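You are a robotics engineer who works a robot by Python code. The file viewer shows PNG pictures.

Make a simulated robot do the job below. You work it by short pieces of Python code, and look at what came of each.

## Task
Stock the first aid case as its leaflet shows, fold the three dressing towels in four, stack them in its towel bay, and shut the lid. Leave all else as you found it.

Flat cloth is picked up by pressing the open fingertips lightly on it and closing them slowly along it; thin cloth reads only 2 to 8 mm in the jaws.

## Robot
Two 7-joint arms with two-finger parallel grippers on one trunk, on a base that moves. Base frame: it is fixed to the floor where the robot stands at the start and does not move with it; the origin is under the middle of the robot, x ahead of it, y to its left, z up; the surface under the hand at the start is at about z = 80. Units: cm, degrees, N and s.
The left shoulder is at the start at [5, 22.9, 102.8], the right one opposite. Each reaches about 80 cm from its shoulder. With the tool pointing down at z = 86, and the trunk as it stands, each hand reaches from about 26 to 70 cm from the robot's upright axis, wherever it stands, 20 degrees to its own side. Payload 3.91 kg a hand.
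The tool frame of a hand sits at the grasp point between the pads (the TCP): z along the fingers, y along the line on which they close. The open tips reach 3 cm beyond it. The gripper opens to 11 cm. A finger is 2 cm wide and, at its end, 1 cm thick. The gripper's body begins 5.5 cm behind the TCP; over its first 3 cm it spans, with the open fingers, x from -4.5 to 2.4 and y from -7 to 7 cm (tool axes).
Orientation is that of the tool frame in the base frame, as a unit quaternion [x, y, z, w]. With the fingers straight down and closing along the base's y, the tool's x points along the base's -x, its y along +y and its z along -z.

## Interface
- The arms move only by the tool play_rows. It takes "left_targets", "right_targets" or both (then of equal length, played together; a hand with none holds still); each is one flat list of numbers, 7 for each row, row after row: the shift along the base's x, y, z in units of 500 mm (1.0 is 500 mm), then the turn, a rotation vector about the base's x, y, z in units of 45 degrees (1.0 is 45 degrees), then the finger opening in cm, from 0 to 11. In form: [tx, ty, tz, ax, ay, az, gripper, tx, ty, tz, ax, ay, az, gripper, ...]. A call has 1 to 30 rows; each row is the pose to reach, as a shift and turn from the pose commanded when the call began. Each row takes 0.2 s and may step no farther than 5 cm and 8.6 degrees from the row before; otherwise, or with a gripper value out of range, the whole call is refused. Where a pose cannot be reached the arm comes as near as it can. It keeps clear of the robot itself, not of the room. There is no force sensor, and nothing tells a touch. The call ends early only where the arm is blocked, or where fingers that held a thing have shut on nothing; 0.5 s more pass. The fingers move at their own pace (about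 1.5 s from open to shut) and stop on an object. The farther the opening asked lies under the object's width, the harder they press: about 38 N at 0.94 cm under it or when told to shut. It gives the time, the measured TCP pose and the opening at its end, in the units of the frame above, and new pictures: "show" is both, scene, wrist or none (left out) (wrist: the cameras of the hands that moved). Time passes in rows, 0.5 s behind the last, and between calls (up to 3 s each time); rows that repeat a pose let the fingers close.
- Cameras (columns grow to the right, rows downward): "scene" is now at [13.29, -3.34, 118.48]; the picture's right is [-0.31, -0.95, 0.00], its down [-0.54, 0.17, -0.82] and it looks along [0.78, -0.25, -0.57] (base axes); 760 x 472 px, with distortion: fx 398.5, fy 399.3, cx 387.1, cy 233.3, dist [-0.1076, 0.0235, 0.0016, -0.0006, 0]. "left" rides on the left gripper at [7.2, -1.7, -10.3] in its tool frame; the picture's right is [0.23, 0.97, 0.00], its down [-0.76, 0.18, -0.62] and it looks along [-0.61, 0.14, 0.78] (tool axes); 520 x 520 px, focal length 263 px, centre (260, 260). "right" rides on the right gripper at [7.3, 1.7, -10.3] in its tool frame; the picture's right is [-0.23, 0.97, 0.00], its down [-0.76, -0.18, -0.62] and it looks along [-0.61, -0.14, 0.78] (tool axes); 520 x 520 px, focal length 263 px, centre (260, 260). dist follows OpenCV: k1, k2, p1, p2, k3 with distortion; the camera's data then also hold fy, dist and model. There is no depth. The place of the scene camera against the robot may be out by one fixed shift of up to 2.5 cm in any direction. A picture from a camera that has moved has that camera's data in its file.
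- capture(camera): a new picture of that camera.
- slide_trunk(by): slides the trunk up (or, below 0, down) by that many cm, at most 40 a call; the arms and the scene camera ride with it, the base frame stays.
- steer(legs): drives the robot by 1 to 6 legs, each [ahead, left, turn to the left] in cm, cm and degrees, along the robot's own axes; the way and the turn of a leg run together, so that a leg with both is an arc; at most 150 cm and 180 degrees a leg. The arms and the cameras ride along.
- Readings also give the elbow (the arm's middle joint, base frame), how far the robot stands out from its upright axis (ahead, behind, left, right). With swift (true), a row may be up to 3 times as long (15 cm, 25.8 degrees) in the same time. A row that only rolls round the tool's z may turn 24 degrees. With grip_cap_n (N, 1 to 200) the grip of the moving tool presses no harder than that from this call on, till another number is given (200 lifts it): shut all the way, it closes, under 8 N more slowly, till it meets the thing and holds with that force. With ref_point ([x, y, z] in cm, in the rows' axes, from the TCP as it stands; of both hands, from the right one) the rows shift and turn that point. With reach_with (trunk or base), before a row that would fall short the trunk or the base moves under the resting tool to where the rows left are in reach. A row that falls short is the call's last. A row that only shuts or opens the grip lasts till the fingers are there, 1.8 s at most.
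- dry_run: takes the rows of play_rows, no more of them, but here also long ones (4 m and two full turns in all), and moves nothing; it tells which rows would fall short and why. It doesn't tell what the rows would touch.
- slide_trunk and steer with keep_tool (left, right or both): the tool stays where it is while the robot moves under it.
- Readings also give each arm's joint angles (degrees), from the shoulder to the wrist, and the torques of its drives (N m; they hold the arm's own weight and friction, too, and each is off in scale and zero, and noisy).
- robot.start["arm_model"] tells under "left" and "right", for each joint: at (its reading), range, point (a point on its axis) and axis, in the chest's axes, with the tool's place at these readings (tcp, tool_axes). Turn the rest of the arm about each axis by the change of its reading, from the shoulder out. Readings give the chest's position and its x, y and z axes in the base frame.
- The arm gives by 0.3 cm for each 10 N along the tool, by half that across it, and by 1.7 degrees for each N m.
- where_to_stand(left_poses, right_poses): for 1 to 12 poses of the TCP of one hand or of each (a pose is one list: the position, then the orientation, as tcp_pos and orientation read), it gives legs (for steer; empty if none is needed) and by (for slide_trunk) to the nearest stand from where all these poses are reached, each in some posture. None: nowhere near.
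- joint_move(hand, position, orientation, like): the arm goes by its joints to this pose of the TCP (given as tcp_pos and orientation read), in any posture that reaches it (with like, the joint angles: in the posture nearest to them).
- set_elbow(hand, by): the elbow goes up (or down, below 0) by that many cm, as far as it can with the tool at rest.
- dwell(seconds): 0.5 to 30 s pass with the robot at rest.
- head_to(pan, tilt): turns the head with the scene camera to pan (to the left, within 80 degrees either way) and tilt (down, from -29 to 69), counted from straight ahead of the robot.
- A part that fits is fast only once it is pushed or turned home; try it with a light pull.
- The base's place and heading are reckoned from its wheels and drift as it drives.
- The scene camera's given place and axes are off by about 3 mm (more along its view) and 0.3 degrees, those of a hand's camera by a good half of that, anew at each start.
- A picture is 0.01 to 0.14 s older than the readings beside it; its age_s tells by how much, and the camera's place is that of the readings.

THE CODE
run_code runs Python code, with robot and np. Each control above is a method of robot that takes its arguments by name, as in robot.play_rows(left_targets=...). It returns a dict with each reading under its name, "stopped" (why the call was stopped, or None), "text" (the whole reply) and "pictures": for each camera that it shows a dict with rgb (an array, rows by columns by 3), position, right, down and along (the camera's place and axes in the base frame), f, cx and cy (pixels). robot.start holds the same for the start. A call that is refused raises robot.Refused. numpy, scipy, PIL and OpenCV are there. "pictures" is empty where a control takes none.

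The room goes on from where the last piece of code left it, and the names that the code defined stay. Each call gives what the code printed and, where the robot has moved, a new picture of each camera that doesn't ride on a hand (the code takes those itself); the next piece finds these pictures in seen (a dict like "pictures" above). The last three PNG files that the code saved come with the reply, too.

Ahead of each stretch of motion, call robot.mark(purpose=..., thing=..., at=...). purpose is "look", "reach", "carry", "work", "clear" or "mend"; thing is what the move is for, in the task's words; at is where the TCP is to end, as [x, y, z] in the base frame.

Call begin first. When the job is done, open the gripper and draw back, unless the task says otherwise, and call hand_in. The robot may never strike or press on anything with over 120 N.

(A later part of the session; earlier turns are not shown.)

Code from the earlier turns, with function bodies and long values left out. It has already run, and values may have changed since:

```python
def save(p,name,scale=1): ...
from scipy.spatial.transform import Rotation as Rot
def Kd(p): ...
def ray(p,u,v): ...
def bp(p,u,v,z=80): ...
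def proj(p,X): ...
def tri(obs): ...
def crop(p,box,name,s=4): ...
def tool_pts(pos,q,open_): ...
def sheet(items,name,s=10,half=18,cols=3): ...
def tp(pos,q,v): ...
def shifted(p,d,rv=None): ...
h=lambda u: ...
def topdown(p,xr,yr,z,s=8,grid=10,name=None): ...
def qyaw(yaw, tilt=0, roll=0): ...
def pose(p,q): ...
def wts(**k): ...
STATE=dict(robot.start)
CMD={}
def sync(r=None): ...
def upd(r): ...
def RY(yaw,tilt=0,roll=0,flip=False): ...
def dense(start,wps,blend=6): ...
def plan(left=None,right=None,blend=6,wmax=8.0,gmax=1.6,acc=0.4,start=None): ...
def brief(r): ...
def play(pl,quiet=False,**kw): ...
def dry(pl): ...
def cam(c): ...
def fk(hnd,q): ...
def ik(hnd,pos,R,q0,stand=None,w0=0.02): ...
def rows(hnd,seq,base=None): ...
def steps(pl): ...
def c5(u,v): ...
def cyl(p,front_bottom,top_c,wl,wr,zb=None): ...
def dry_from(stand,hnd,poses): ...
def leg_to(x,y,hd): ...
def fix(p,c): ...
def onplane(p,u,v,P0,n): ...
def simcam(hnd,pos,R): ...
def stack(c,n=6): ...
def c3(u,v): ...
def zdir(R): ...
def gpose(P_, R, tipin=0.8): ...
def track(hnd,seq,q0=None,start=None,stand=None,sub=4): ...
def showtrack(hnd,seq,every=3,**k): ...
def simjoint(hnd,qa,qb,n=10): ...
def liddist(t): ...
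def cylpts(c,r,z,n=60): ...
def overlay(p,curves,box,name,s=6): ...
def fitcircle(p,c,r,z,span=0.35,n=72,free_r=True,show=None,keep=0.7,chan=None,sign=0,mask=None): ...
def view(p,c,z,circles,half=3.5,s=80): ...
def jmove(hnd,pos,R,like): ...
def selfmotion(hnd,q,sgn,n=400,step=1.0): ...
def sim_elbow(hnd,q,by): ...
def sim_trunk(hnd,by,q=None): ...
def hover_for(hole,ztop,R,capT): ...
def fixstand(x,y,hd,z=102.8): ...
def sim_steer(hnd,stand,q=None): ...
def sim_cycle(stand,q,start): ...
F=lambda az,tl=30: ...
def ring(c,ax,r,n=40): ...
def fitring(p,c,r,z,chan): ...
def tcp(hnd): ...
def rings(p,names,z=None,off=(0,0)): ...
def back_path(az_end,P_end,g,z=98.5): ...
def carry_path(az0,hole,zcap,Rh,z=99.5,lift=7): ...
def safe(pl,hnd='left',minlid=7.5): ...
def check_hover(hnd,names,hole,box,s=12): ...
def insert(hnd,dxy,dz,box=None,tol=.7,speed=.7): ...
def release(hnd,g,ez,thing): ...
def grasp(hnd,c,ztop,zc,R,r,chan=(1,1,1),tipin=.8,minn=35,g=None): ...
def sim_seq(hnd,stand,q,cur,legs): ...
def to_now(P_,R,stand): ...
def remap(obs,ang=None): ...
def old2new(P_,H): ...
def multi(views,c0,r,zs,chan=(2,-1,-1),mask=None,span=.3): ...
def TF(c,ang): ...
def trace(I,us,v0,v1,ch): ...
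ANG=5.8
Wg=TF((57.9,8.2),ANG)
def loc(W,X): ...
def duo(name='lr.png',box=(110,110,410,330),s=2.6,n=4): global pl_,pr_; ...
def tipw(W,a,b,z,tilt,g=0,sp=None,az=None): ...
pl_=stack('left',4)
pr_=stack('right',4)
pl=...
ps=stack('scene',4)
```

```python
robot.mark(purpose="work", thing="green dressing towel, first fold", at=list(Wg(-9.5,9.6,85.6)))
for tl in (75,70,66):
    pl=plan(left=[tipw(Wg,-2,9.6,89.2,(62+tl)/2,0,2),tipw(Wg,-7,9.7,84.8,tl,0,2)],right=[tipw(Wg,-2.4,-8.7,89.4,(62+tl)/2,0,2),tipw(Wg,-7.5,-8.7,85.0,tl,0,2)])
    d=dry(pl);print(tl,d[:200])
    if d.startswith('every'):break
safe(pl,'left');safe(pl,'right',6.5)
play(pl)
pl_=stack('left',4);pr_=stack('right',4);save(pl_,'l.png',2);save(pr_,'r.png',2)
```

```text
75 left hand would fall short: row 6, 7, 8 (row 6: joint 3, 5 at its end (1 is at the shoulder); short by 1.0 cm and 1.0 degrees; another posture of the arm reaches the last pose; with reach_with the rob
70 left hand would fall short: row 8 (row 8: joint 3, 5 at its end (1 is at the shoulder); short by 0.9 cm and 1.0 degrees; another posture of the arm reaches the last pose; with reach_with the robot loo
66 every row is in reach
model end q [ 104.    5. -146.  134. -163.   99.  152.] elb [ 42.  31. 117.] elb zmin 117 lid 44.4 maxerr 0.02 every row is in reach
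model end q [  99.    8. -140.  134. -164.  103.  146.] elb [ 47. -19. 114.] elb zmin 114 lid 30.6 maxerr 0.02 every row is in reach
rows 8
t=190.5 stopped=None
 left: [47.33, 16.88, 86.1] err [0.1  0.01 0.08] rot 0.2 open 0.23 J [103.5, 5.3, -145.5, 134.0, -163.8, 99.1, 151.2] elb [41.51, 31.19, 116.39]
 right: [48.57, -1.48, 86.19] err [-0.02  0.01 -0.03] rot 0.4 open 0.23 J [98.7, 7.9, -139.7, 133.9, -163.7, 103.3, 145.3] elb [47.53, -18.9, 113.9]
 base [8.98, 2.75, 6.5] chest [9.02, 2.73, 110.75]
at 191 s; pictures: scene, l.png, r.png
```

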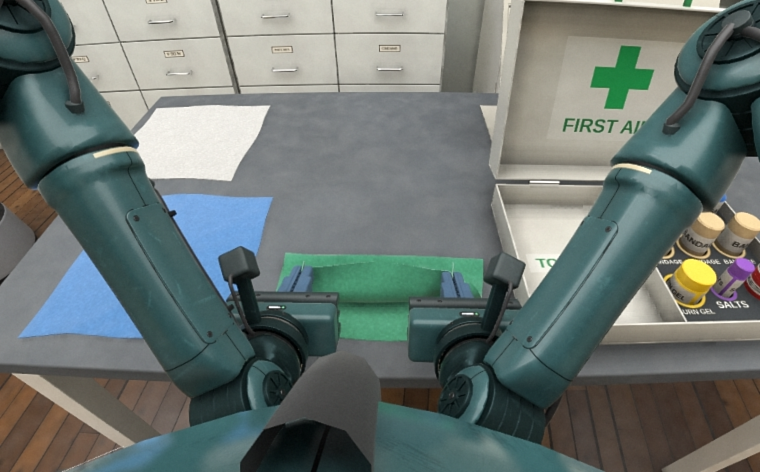

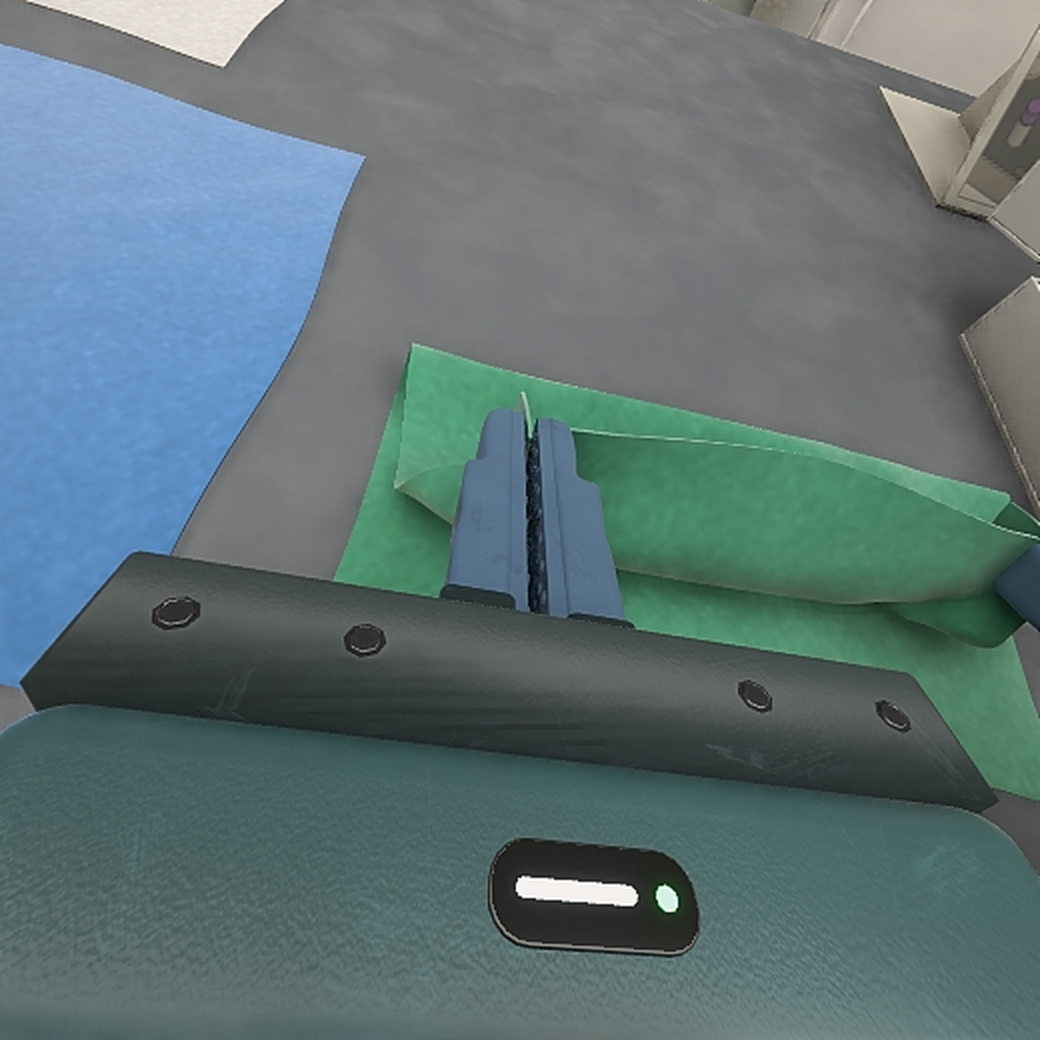

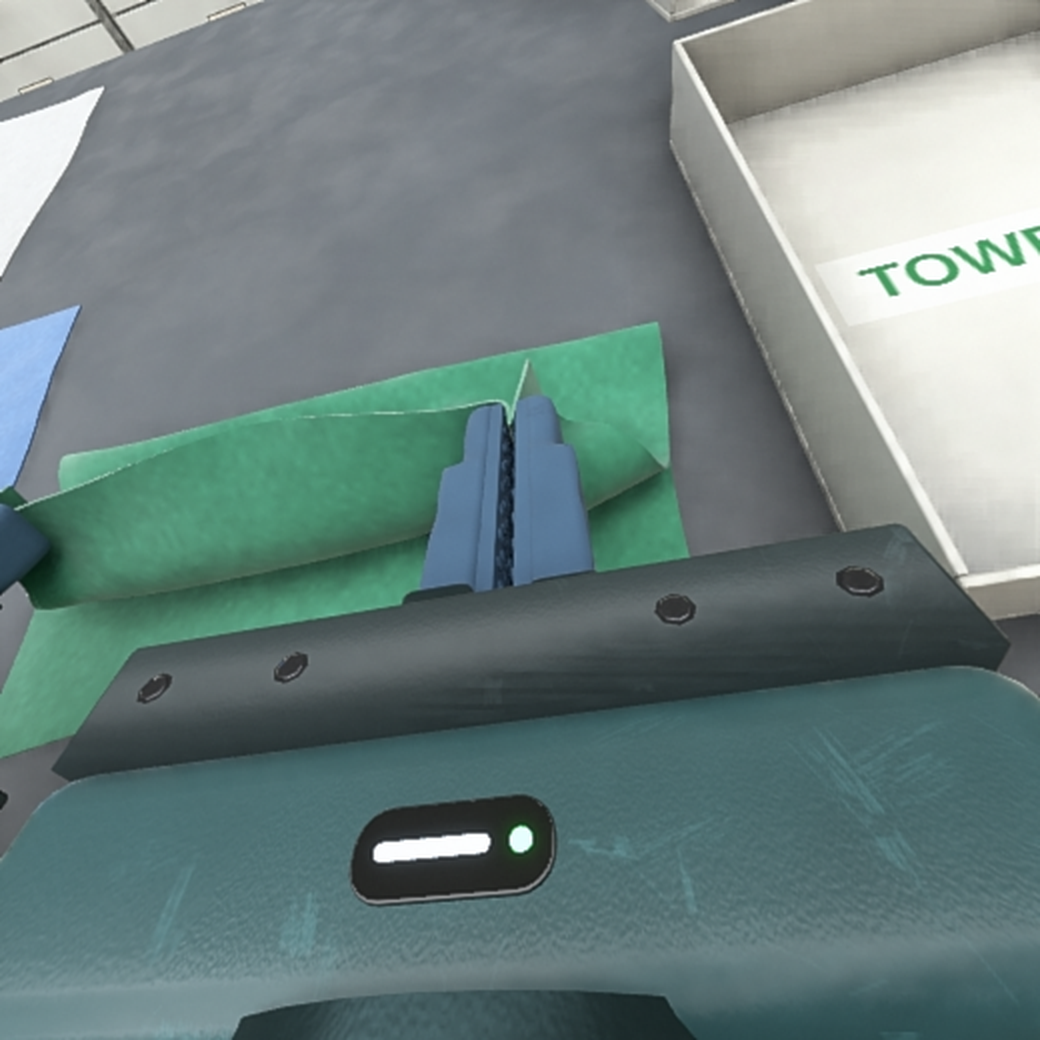

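```python
print('spineL',loc(Wg,bp(pl_,h(413),h(344),80.6)),'bulge',loc(Wg,bp(pl_,h(740),h(590),82)))
print('spineR',loc(Wg,bp(pr_,h(657),h(322),80.9)),'bulge',loc(Wg,bp(pr_,h(300),h(563),82.3)))
ps=stack('scene',6);crop(ps,(250,230,510,360),'c.png',6)
for u,v in((285,253),(380,254),(484,259),(375,340)): print(loc(Wg,bp(ps,u,v,80.6 if v<300 else 79.8)))
```

```text
spineL [ 0.31 13.97 80.6 ] bulge [-8.76  1.2  82.  ]
spineR [ -0.28 -14.24  80.9 ] bulge [-9.02 -0.31 82.3 ]
[ 0.12 13.88 80.6 ]
[ 0.14  0.04 80.6 ]
[ -0.64 -14.9   80.6 ]
[-13.31   0.31  79.8 ]
at 191 s; pictures: c.png
```

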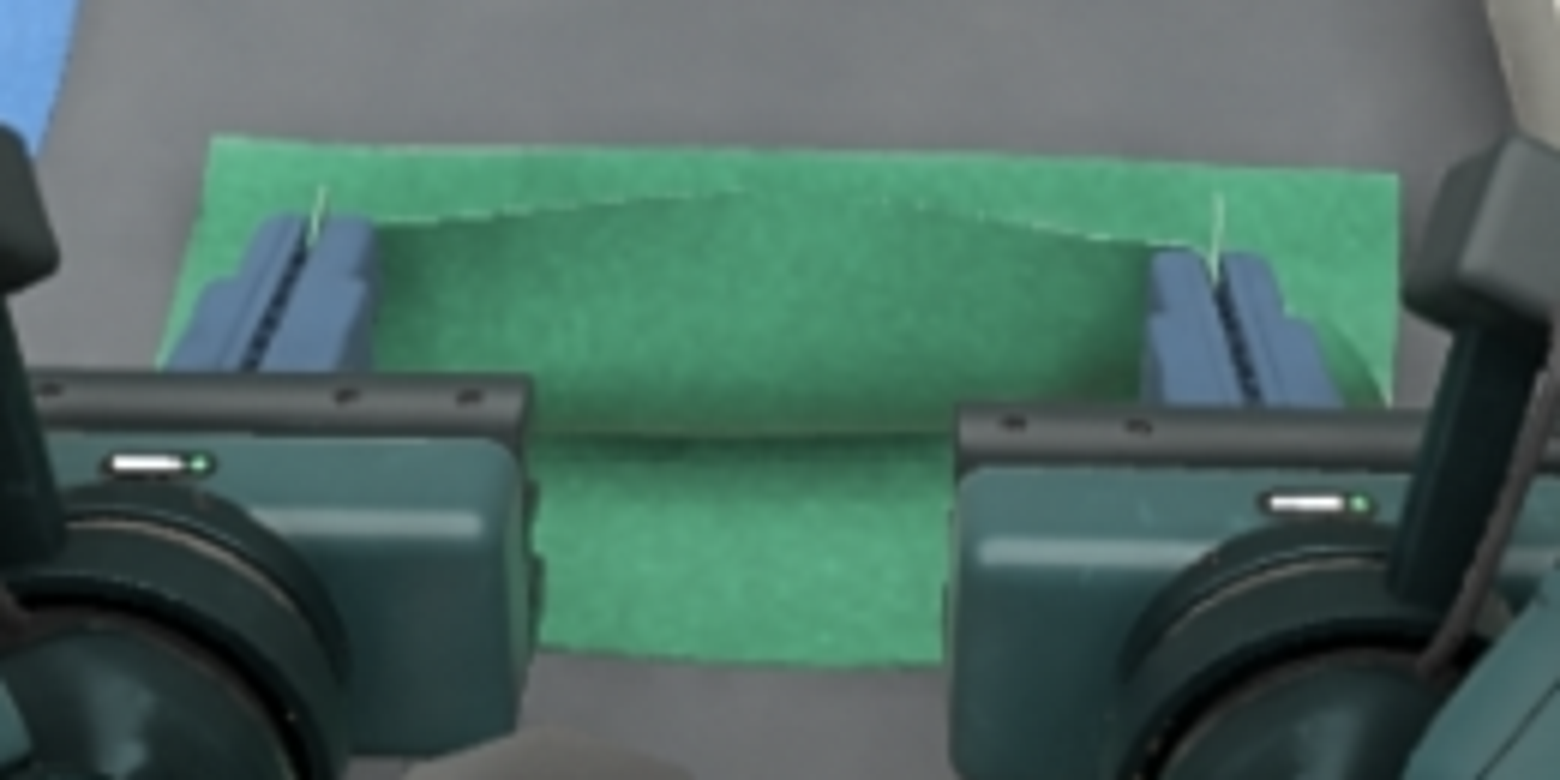

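```python
robot.mark(purpose="clear", thing="green dressing towel", at=list(Wg(-13,12,93)))
cl,cr=CMD['left'],CMD['right']
st={'left':[cl[0],cl[1],1.6],'right':[cr[0],cr[1],1.6]}
p2=plan(left=[tipw(Wg,-11,10.5,85.3,57,3.5,2.6),tipw(Wg,-12,13,91,42,5.3,3)],right=[tipw(Wg,-11.5,-9.5,85.5,57,3.5,2.6),tipw(Wg,-12,-12,91.2,42,5.3,3)],start=st,blend=2)
pl={hn:[tuple(st[hn])]+p2[hn] for hn in st}
safe(pl,'left');safe(pl,'right',6.5)
play(pl)
pl_=stack('left',4);pr_=stack('right',4);save(pl_,'l.png',2);save(pr_,'r.png',2)
```

```text
model end q [ 130.   21. -135.  144. -127.   66.  130.] elb [ 33.  39. 129.] elb zmin 116 lid 50.1 maxerr 1.87 left hand would fall short: row 4, 5, 6 (row 4: joint 4 at its end (1 is at the shoulder); short by 1.6 cm and 4.0 degrees; the last pose is in reach with the trunk moved by 10.0 cm; with reach_with the robot looks for a place from which the rows are in reach)
right hand would fall short: row 4, 5, 6 (row 4: joint 4 at its end (1 is at the shoulder); short by 1.2 cm and 3.0 degrees; the last pose is in reach with the trunk moved by 10.0 cm; with reach_with the robot looks for a place from which the rows are in reach)
Traceback (most recent call last):
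  File "code111", line 6, in <module>
    safe(pl,'left');safe(pl,'right',6.5)
    ~~~~^^^^^^^^^^^
  File "code57", line 8, in safe
    assert d.startswith('every') and ld>=minlid
           ^^^^^^^^^^^^^^^^^^^^^^^^^^^^^^^^^^^^
AssertionError
at 191 s; pictures: scene
```

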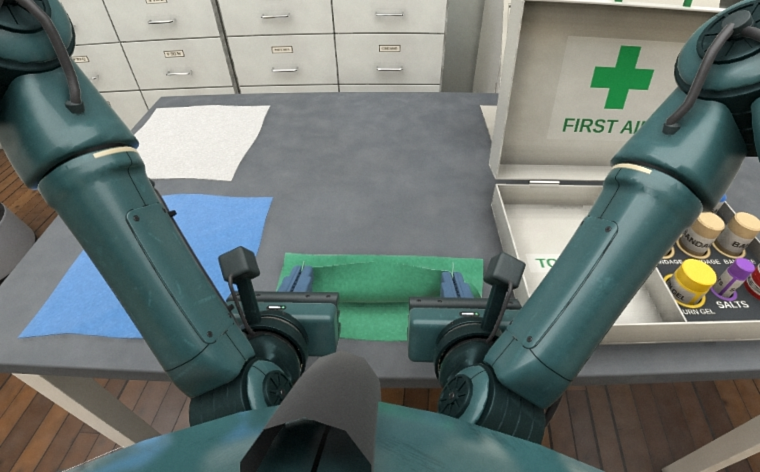

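```python
for a1,t1,a2,t2 in((-11,48,-10,18),(-10.5,46,-9,15),(-10,45,-8,12)):
    p2=plan(left=[tipw(Wg,a1,10.5,85.2,t1,3.5,2.6),tipw(Wg,a2,13,91,t2,5.3,3)],right=[tipw(Wg,a1-.5,-9.5,85.4,t1,3.5,2.6),tipw(Wg,a2,-12,91.2,t2,5.3,3)],start=st,blend=2)
    pl={hn:[tuple(st[hn])]+p2[hn] for hn in st}
    d=dry(pl);print(d[:150])
    if d.startswith('every'):break
safe(pl,'left');safe(pl,'right',6.5)
play(pl)
pl_=stack('left',4);pr_=stack('right',4);save(pl_,'l.png',2);save(pr_,'r.png',2)
```

```text
every row is in reach
model end q [ 134.   29. -135.  130.  -91.   52.   92.] elb [ 30.  42. 129.] elb zmin 116 lid 47.0 maxerr 0.0 every row is in reach
model end q [ 122.   35. -121.  130.  -95.   66.   94.] elb [ 41. -33. 124.] elb zmin 114 lid 30.6 maxerr 0.0 every row is in reach
rows 9
t=193.9 stopped=None
 left: [45.71, 20.05, 93.92] err [-0.01  0.02  0.07] rot 0.2 open 5.13 J [125.3, 35.4, -125.0, 130.3, -95.2, 62.1, 91.1] elb [31.41, 45.1, 125.1]
 right: [48.2, -4.81, 94.02] err [-0.04  0.03 -0.03] rot 0.4 open 5.13 J [122.3, 34.5, -121.0, 130.0, -95.5, 65.4, 93.9] elb [41.2, -32.92, 124.19]
 base [8.98, 2.75, 6.5] chest [9.02, 2.74, 110.88]
at 194 s; pictures: scene, l.png, r.png
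```

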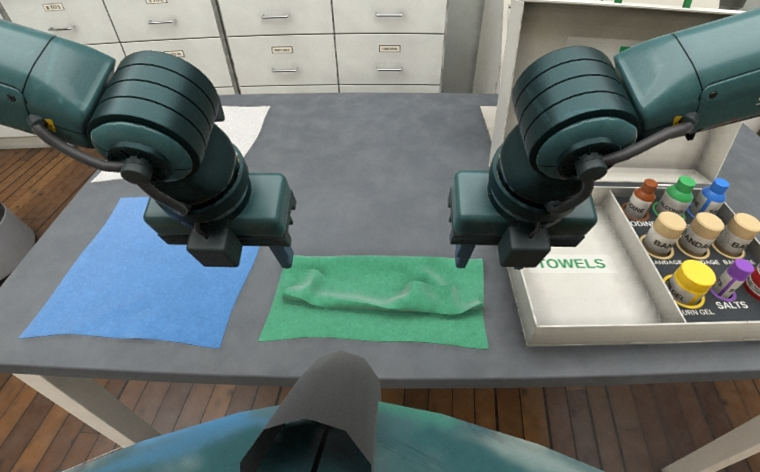

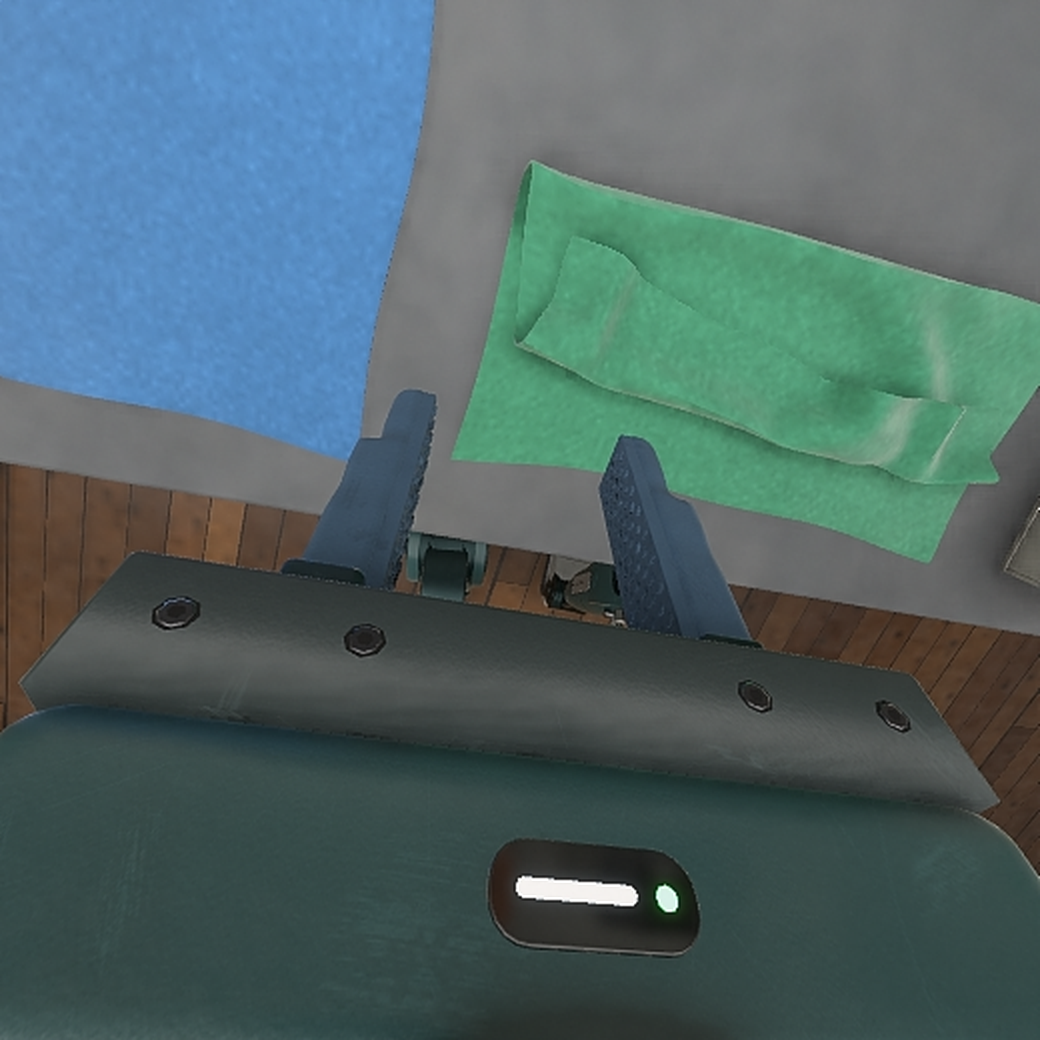

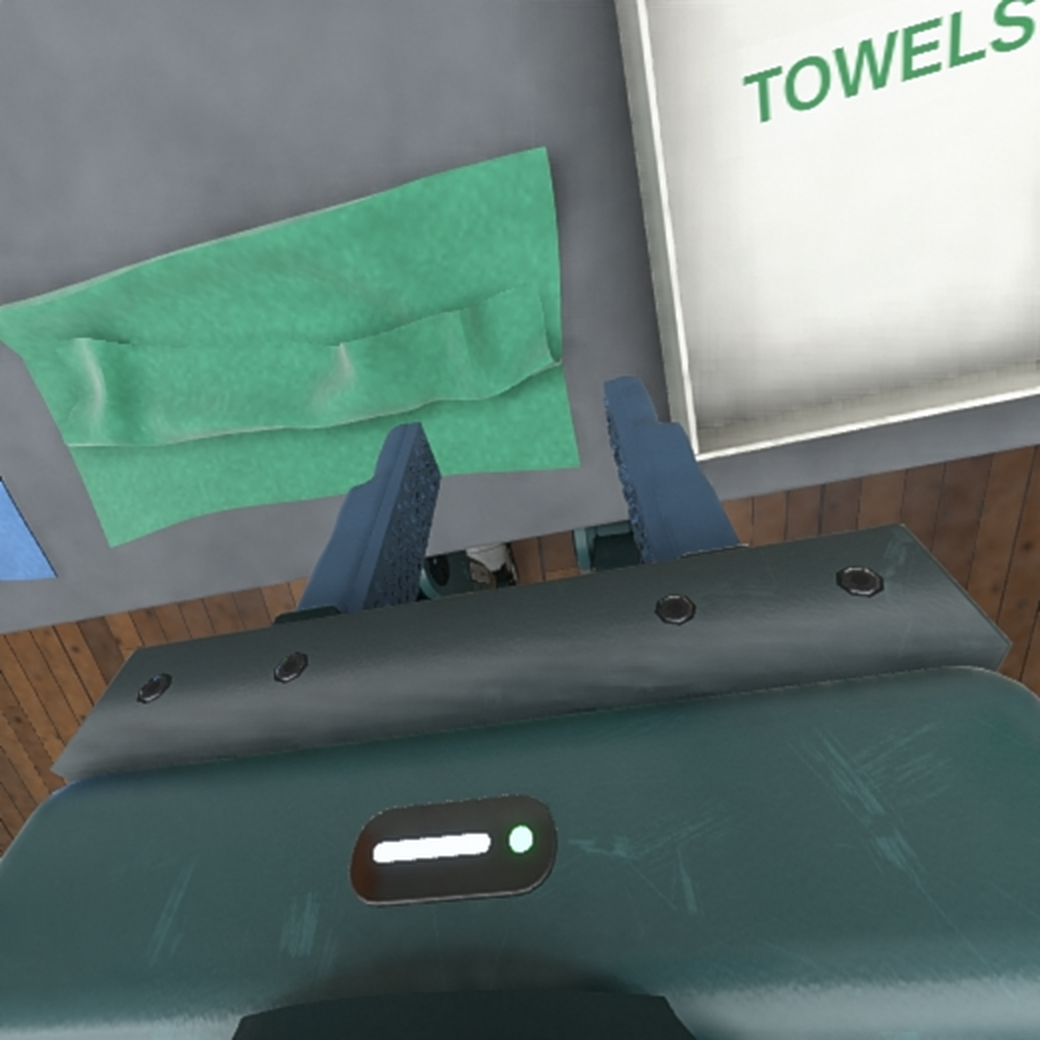

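```python
ps=stack('scene',6);crop(ps,(250,240,510,360),'c.png',6)
for u,v in((532,161),(660,196),(800,233)):print('L spine',loc(Wg,bp(pl_,h(u),h(v),80.7)))
for u,v in((545,147),(400,184),(250,229)):print('R spine',loc(Wg,bp(pr_,h(u),h(v),81.0)))
RL=F(ANG-90,10);RR=F(ANG+90,10)
def tp(W,a,b,z,R,g,sp=None): return (gpose(W(a,b,z),R,0),R,g)+((sp,) if sp else ())
pl=plan(left=[tp(Wg,-3,11,89,F(ANG-70,10),4.4),tp(Wg,0,9.5,83,RL,4)],right=[tp(Wg,-3,-10.5,89,F(ANG+70,10),4.4),tp(Wg,-.5,-9.2,83.3,RR,4)])
safe(pl,'left');safe(pl,'right',6.5)
def camgap(pl):
    o=[]
    for (p1,R1,_),(p2,R2,_) in zip(pl['left'],pl['right']):
        A=np.array([p1+R1.apply(v) for v in([7.2,-1.7,-10.3],[7.2,-1.7,-12],[0,0,-7],[0,0,-13],[0,0,-19])]);B=np.array([p2+R2.apply(v) for v in([7.2,1.7,-10.3],[7.2,1.7,-12],[0,0,-7],[0,0,-13],[0,0,-19])])
        o.append(np.linalg.norm(A[:,None]-B[None],axis=2).min())
    return np.round(o,1)
print(camgap(pl))
```

```text
L spine [-0.47 13.88 80.7 ]
L spine [-0.44  8.32 80.7 ]
L spine [-0.35  1.79 80.7 ]
R spine [ -0.69 -14.35  81.  ]
R spine [-0.59 -8.18 81.  ]
R spine [-0.71 -1.18 81.  ]
model end q [ 101.   28. -117.   90.  -74.   60.  -35.] elb [ 38.  42. 115.] elb zmin 115 lid 36.5 maxerr 0.02 every row is in reach
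model end q [ 100.   29. -115.   93.  -76.   61.  -32.] elb [ 46. -30. 115.] elb zmin 115 lid 17.9 maxerr 0.02 every row is in reach
[25.1 25.2 24.6 22.9 21.2 19.6 17.9 16.3 14.8 13.2 11.4  9.9  9.2]
at 194 s; pictures: scene, c.png
```

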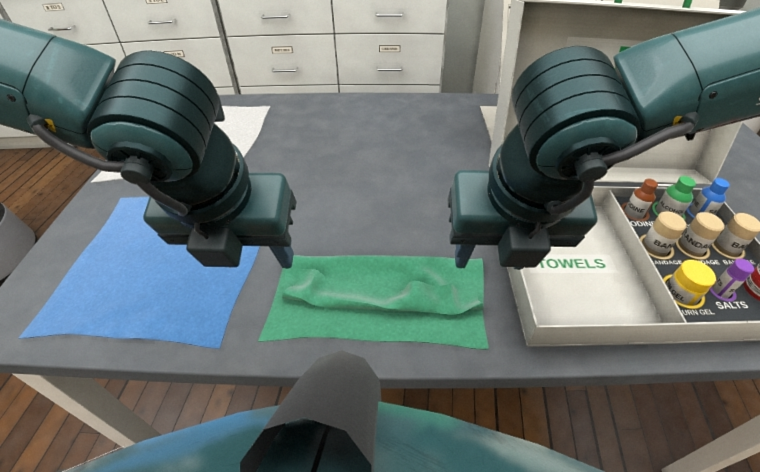

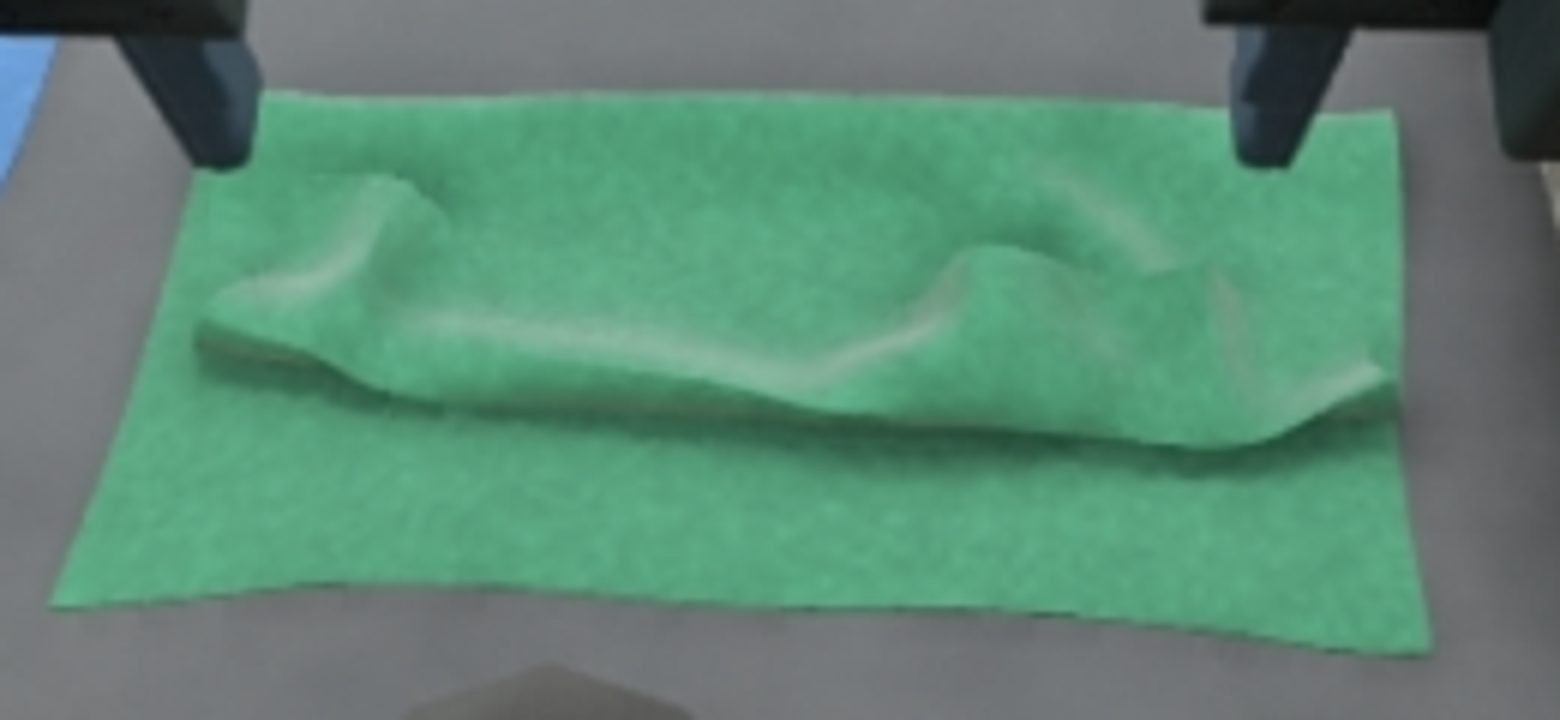

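```python
print('NL',loc(Wg,bp(pl_,h(453),h(459),79.9)),'flapL',loc(Wg,bp(pl_,h(572),h(236),80.3)),loc(Wg,bp(pl_,h(515),h(343),80.7)),'NR',loc(Wg,bp(pr_,h(578),h(466),80.2)),'flapR',loc(Wg,bp(pr_,h(541),h(285),80.6)),loc(Wg,bp(pr_,h(560),h(362),81)))
robot.mark(purpose="mend", thing="green dressing towel, pinch the crease", at=list(Wg(0,10,83)))
pl=plan(left=[tp(Wg,-3,11,89,F(ANG-70,10),4.4),tp(Wg,0.1,9.3,82.6,RL,4)],right=[tp(Wg,-3,-10.5,89,F(ANG+70,10),4.4),tp(Wg,-.1,-9.4,82.9,RR,4)])
play(pl)
pl_=stack('left',4);pr_=stack('right',4);save(pl_,'l.png',2);save(pr_,'r.png',2)
```

```text
NL [-13.59  14.89  79.9 ] flapL [-2.66 11.55 80.3 ] [-7.5  13.07 80.7 ] NR [-14.23 -13.35  80.2 ] flapR [ -5.62 -13.18  80.6 ] [ -9.  -13.4  81. ]
rows 13
t=197.1 stopped=None
 left: [57.08, 17.93, 85.57] err [ 0.07 -0.05  0.02] rot 0.1 open 3.93 J [99.8, 27.7, -115.9, 89.5, -74.4, 60.9, -35.2] elb [37.79, 41.99, 114.72]
 right: [58.73, -1.65, 85.83] err [-0.07  0.03 -0.02] rot 0.3 open 3.93 J [99.9, 29.2, -115.2, 91.7, -75.6, 61.2, -32.8] elb [45.6, -29.82, 114.7]
 base [8.98, 2.75, 6.5] chest [9.01, 2.73, 110.8]
at 197 s; pictures: scene, l.png, r.png
```

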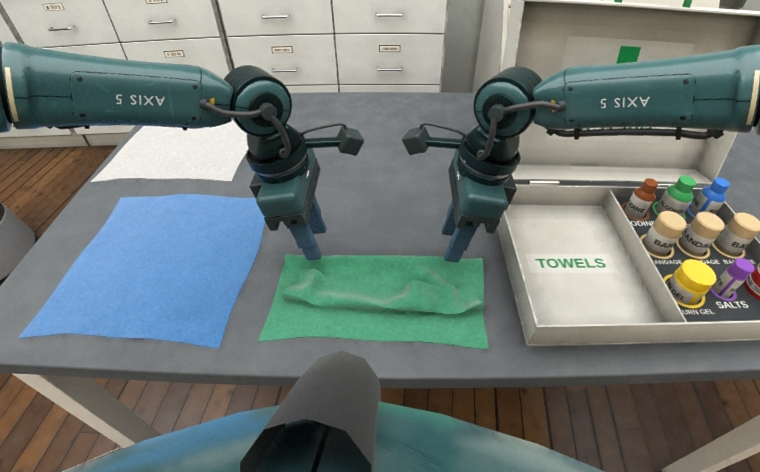

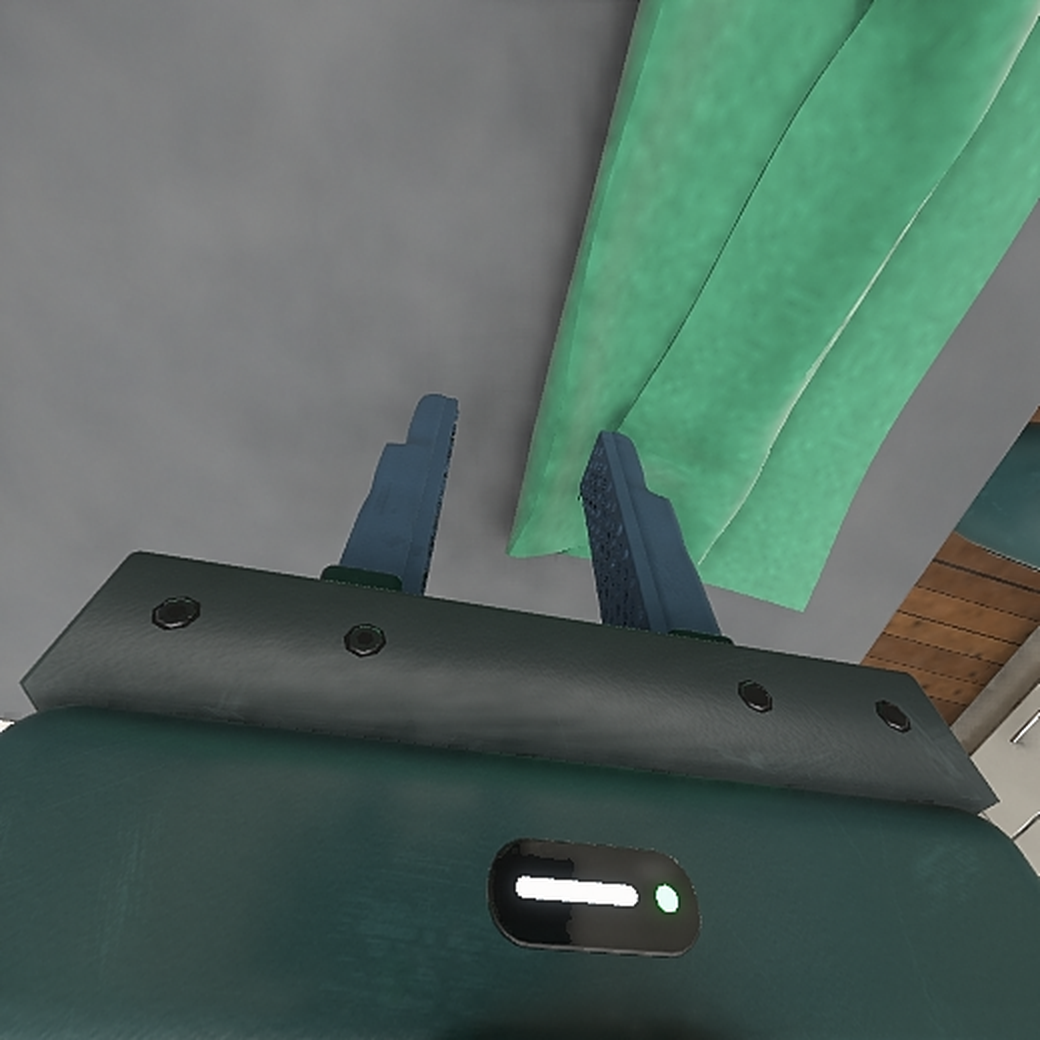

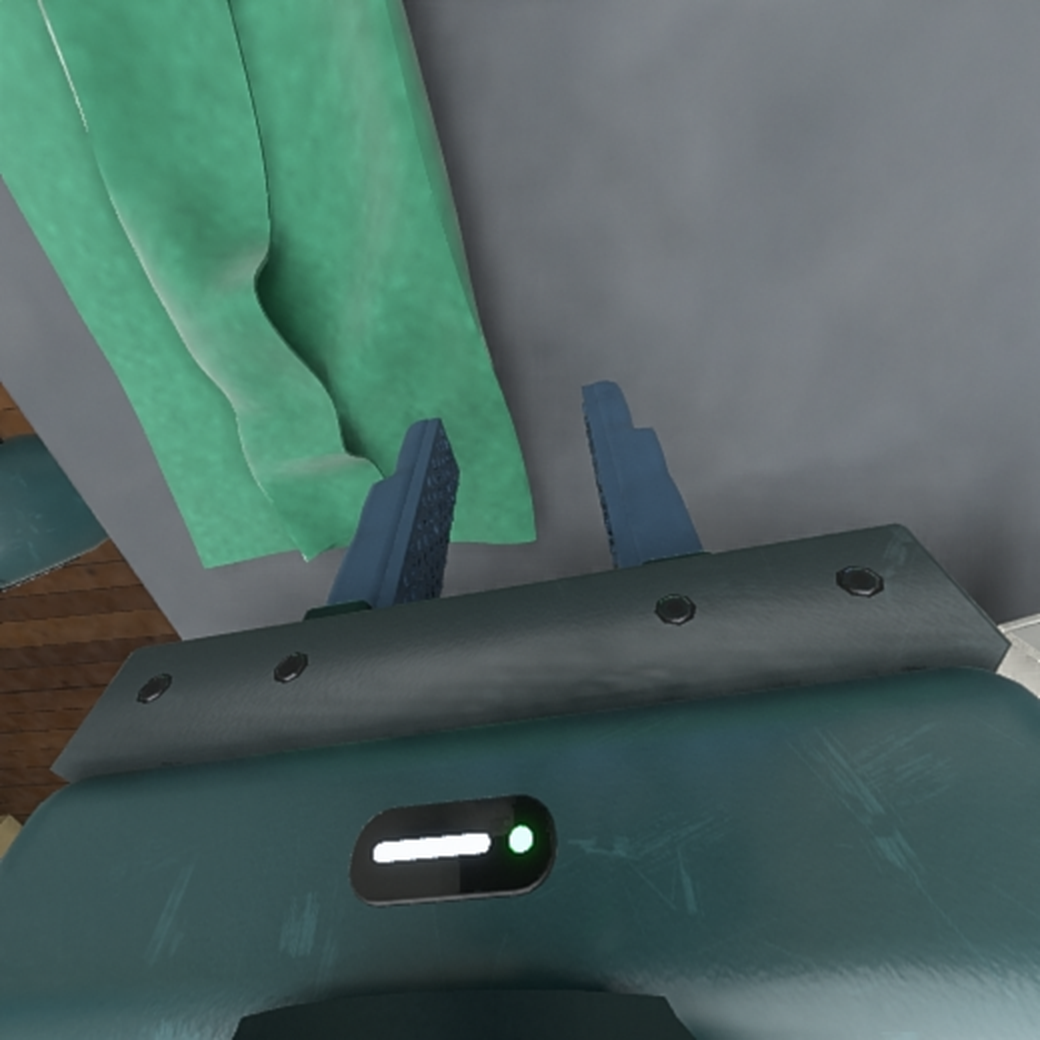

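```python
for u,v,z in((508,553,80.5),(548,360,80.5),(577,360,81.2),(625,422,80.2),(660,365,80.2),(805,611,79.9)):print('L',loc(Wg,bp(pl_,h(u),h(v),z)))
for u,v,z in((536,541,80.8),(503,385,80.8),(345,450,80.6),(330,395,80.6),(205,568,80.2)):print('R',loc(Wg,bp(pr_,h(u),h(v),z)))
for hn in('left','right'):
    R=Rot.from_quat(STATE[hn+'_orientation']);print(loc(Wg,np.array(STATE[hn+'_tcp_pos'])+3*zdir(R)))
```

```text
L [-0.51 14.13 80.5 ]
L [-0.22  7.09 80.5 ]
L [-0.95  6.78 81.2 ]
L [-3.25  8.54 80.2 ]
L [-3.75  6.53 80.2 ]
L [-13.4   14.83  79.9 ]
R [ -0.65 -14.27  80.8 ]
R [-0.47 -8.42 80.8 ]
R [-6.38 -9.49 80.6 ]
R [-6.13 -7.59 80.6 ]
R [-14.18 -13.22  80.2 ]
[ 0.16  9.24 82.62]
[-0.18 -9.37 82.87]
at 197 s; pictures: none, as the robot has not moved
```

```python
tq0={hn:np.array(STATE[hn+'_joint torques']) for hn in('left','right')}
pl=plan(left=[tp(Wg,0.15,9.3,79.8,RL,4,1.2)],right=[tp(Wg,-.2,-9.4,80.2,RR,4,1.2)])
play(pl)
for hn in('left','right'): print(hn,tq0[hn],STATE[hn+'_joint torques'])
duo()
```

```text
rows 4
t=198.3 stopped=None
 left: [57.13, 17.96, 83.03] err [ 0.07 -0.03  0.28] rot 0.2 open 3.93 J [97.7, 26.6, -118.1, 88.1, -75.2, 57.8, -35.7] elb [38.2, 41.5, 113.69]
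 right: [58.65, -1.63, 83.28] err [-0.05  0.06  0.13] rot 0.2 open 3.93 J [97.0, 28.5, -116.3, 90.6, -77.7, 58.7, -32.6] elb [45.88, -29.4, 113.4]
 base [8.98, 2.75, 6.5] chest [8.97, 2.73, 110.82]
left [13.65 -1.23  6.94 -0.77  0.36 -0.26  0.1 ] [12.24, -1.5, 5.26, -0.9, 0.22, -0.23, 0.01]
right [14.53  0.58  5.21 -0.49 -0.05 -0.18 -0.01] [13.43, 0.53, 4.57, -0.2, 0.06, 0.0, -0.01]
at 198 s; pictures: scene, lr.png
```

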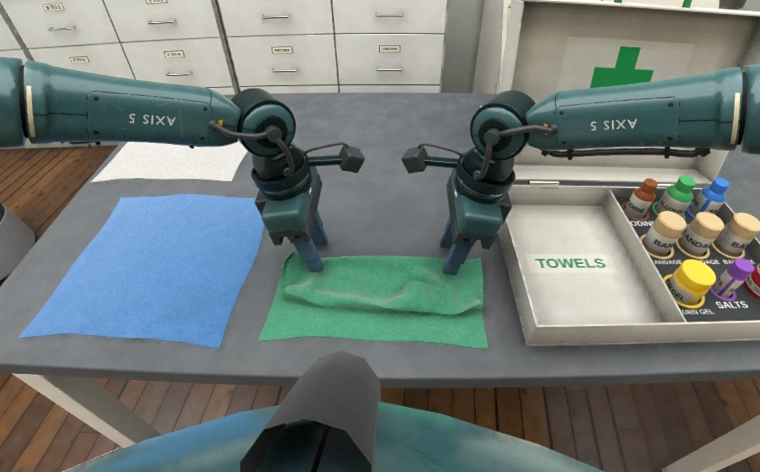

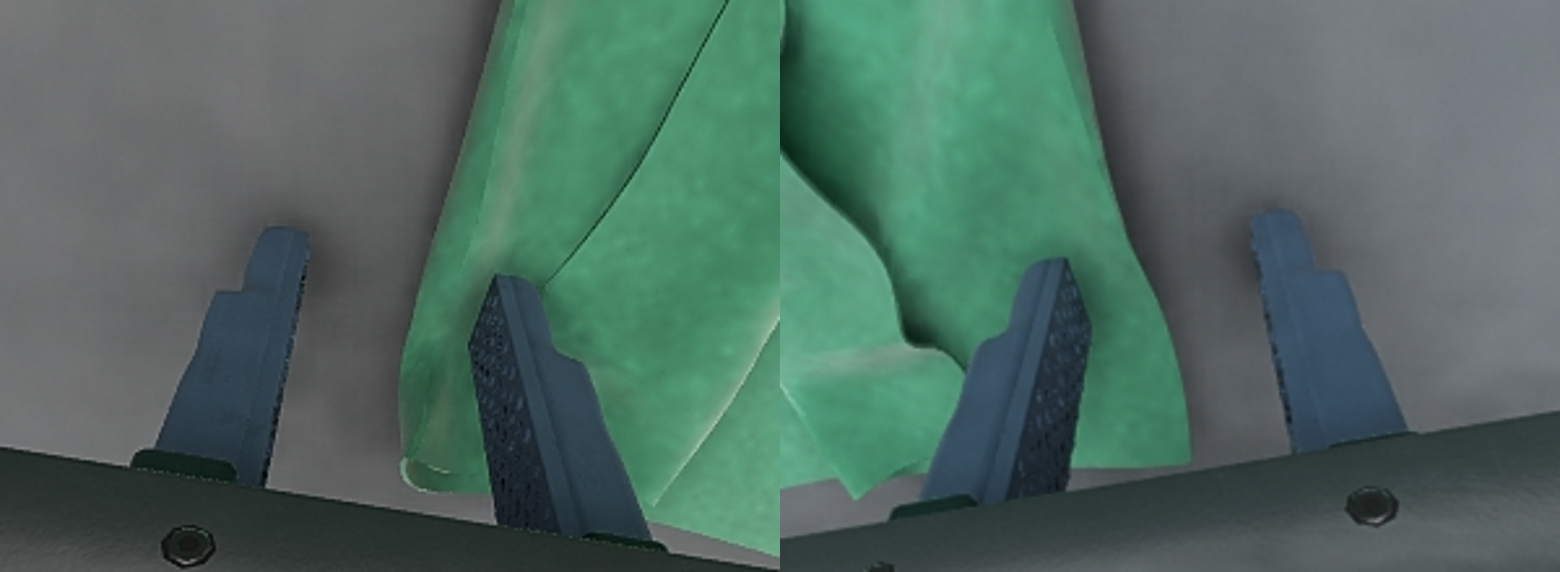

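```python
gs=[3.2,2.4,1.8,1.2,0.6,0,0]
L=[];R_=[]
for g in gs:
    f=min(4-g,3.7)/2
    L.append(tp(Wg,0.15-f,9.3,79.75,RL,g));R_.append(tp(Wg,-.2-f,-9.4,80.05,RR,g))
play({'left':L,'right':R_})
duo()
```

```text
rows 7
t=199.9 stopped=None
 left: [55.38, 17.73, 83.05] err [ 0.16 -0.07  0.35] rot 0.4 open 0.21 J [98.7, 28.4, -118.8, 93.3, -77.3, 56.2, -32.3] elb [37.61, 42.3, 114.1]
 right: [56.85, -1.79, 83.26] err [-0.01  0.09  0.26] rot 0.4 open 0.21 J [97.9, 30.2, -117.0, 95.8, -79.9, 57.3, -29.1] elb [45.6, -30.32, 113.69]
 base [8.98, 2.75, 6.5] chest [8.97, 2.73, 110.8]
at 200 s; pictures: scene, lr.png
```

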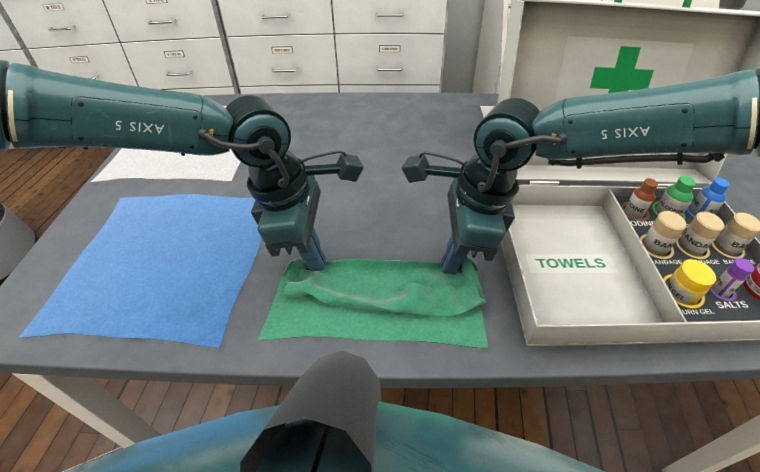

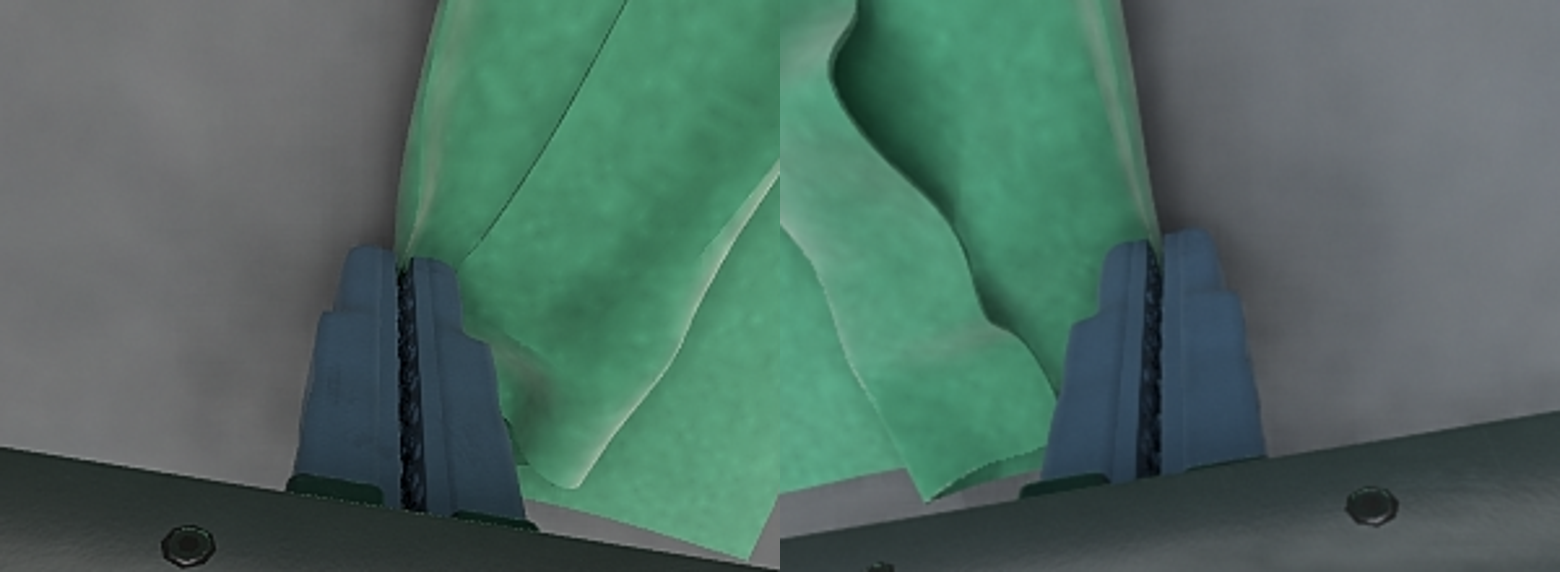

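```python
robot.mark(purpose="mend", thing="green dressing towel, lift by the crease", at=list(Wg(-10,10,99.5)))
pl=plan(left=[tp(Wg,-5,9.4,86,RL,0,2.8),tp(Wg,-10,9.4,96.3,RL,0,3.2)],right=[tp(Wg,-5.4,-9.5,86.3,RR,0,2.8),tp(Wg,-10.4,-9.5,96.6,RR,0,3.2)])
safe(pl,'left');safe(pl,'right',6.5)
play(pl)
pl_=stack('left',4);pr_=stack('right',4);save(pl_,'l.png',2);save(pr_,'r.png',2)
```

```text
model end q [ 120.   38. -111.  114.  -66.   70.  -21.] elb [ 32.  46. 123.] elb zmin 115 lid 37.2 maxerr 0.02 every row is in reach
model end q [ 118.   39. -108.  116.  -67.   72.  -18.] elb [ 41. -35. 122.] elb zmin 114 lid 19.4 maxerr 0.02 every row is in reach
rows 8
t=202.0 stopped=None
 left: [46.96, 17.01, 99.35] err [ 0.01 -0.05  0.1 ] rot 0.3 open 0.21 J [118.8, 38.3, -109.8, 114.6, -66.4, 70.4, -21.0] elb [31.89, 46.21, 122.61]
 right: [48.45, -2.74, 99.63] err [-0.12  0.08  0.08] rot 0.2 open 0.21 J [117.8, 39.3, -107.7, 116.3, -67.6, 71.7, -17.7] elb [41.08, -34.9, 122.08]
 base [8.98, 2.75, 6.5] chest [9.04, 2.73, 110.89]
at 202 s; pictures: scene, l.png, r.png
```

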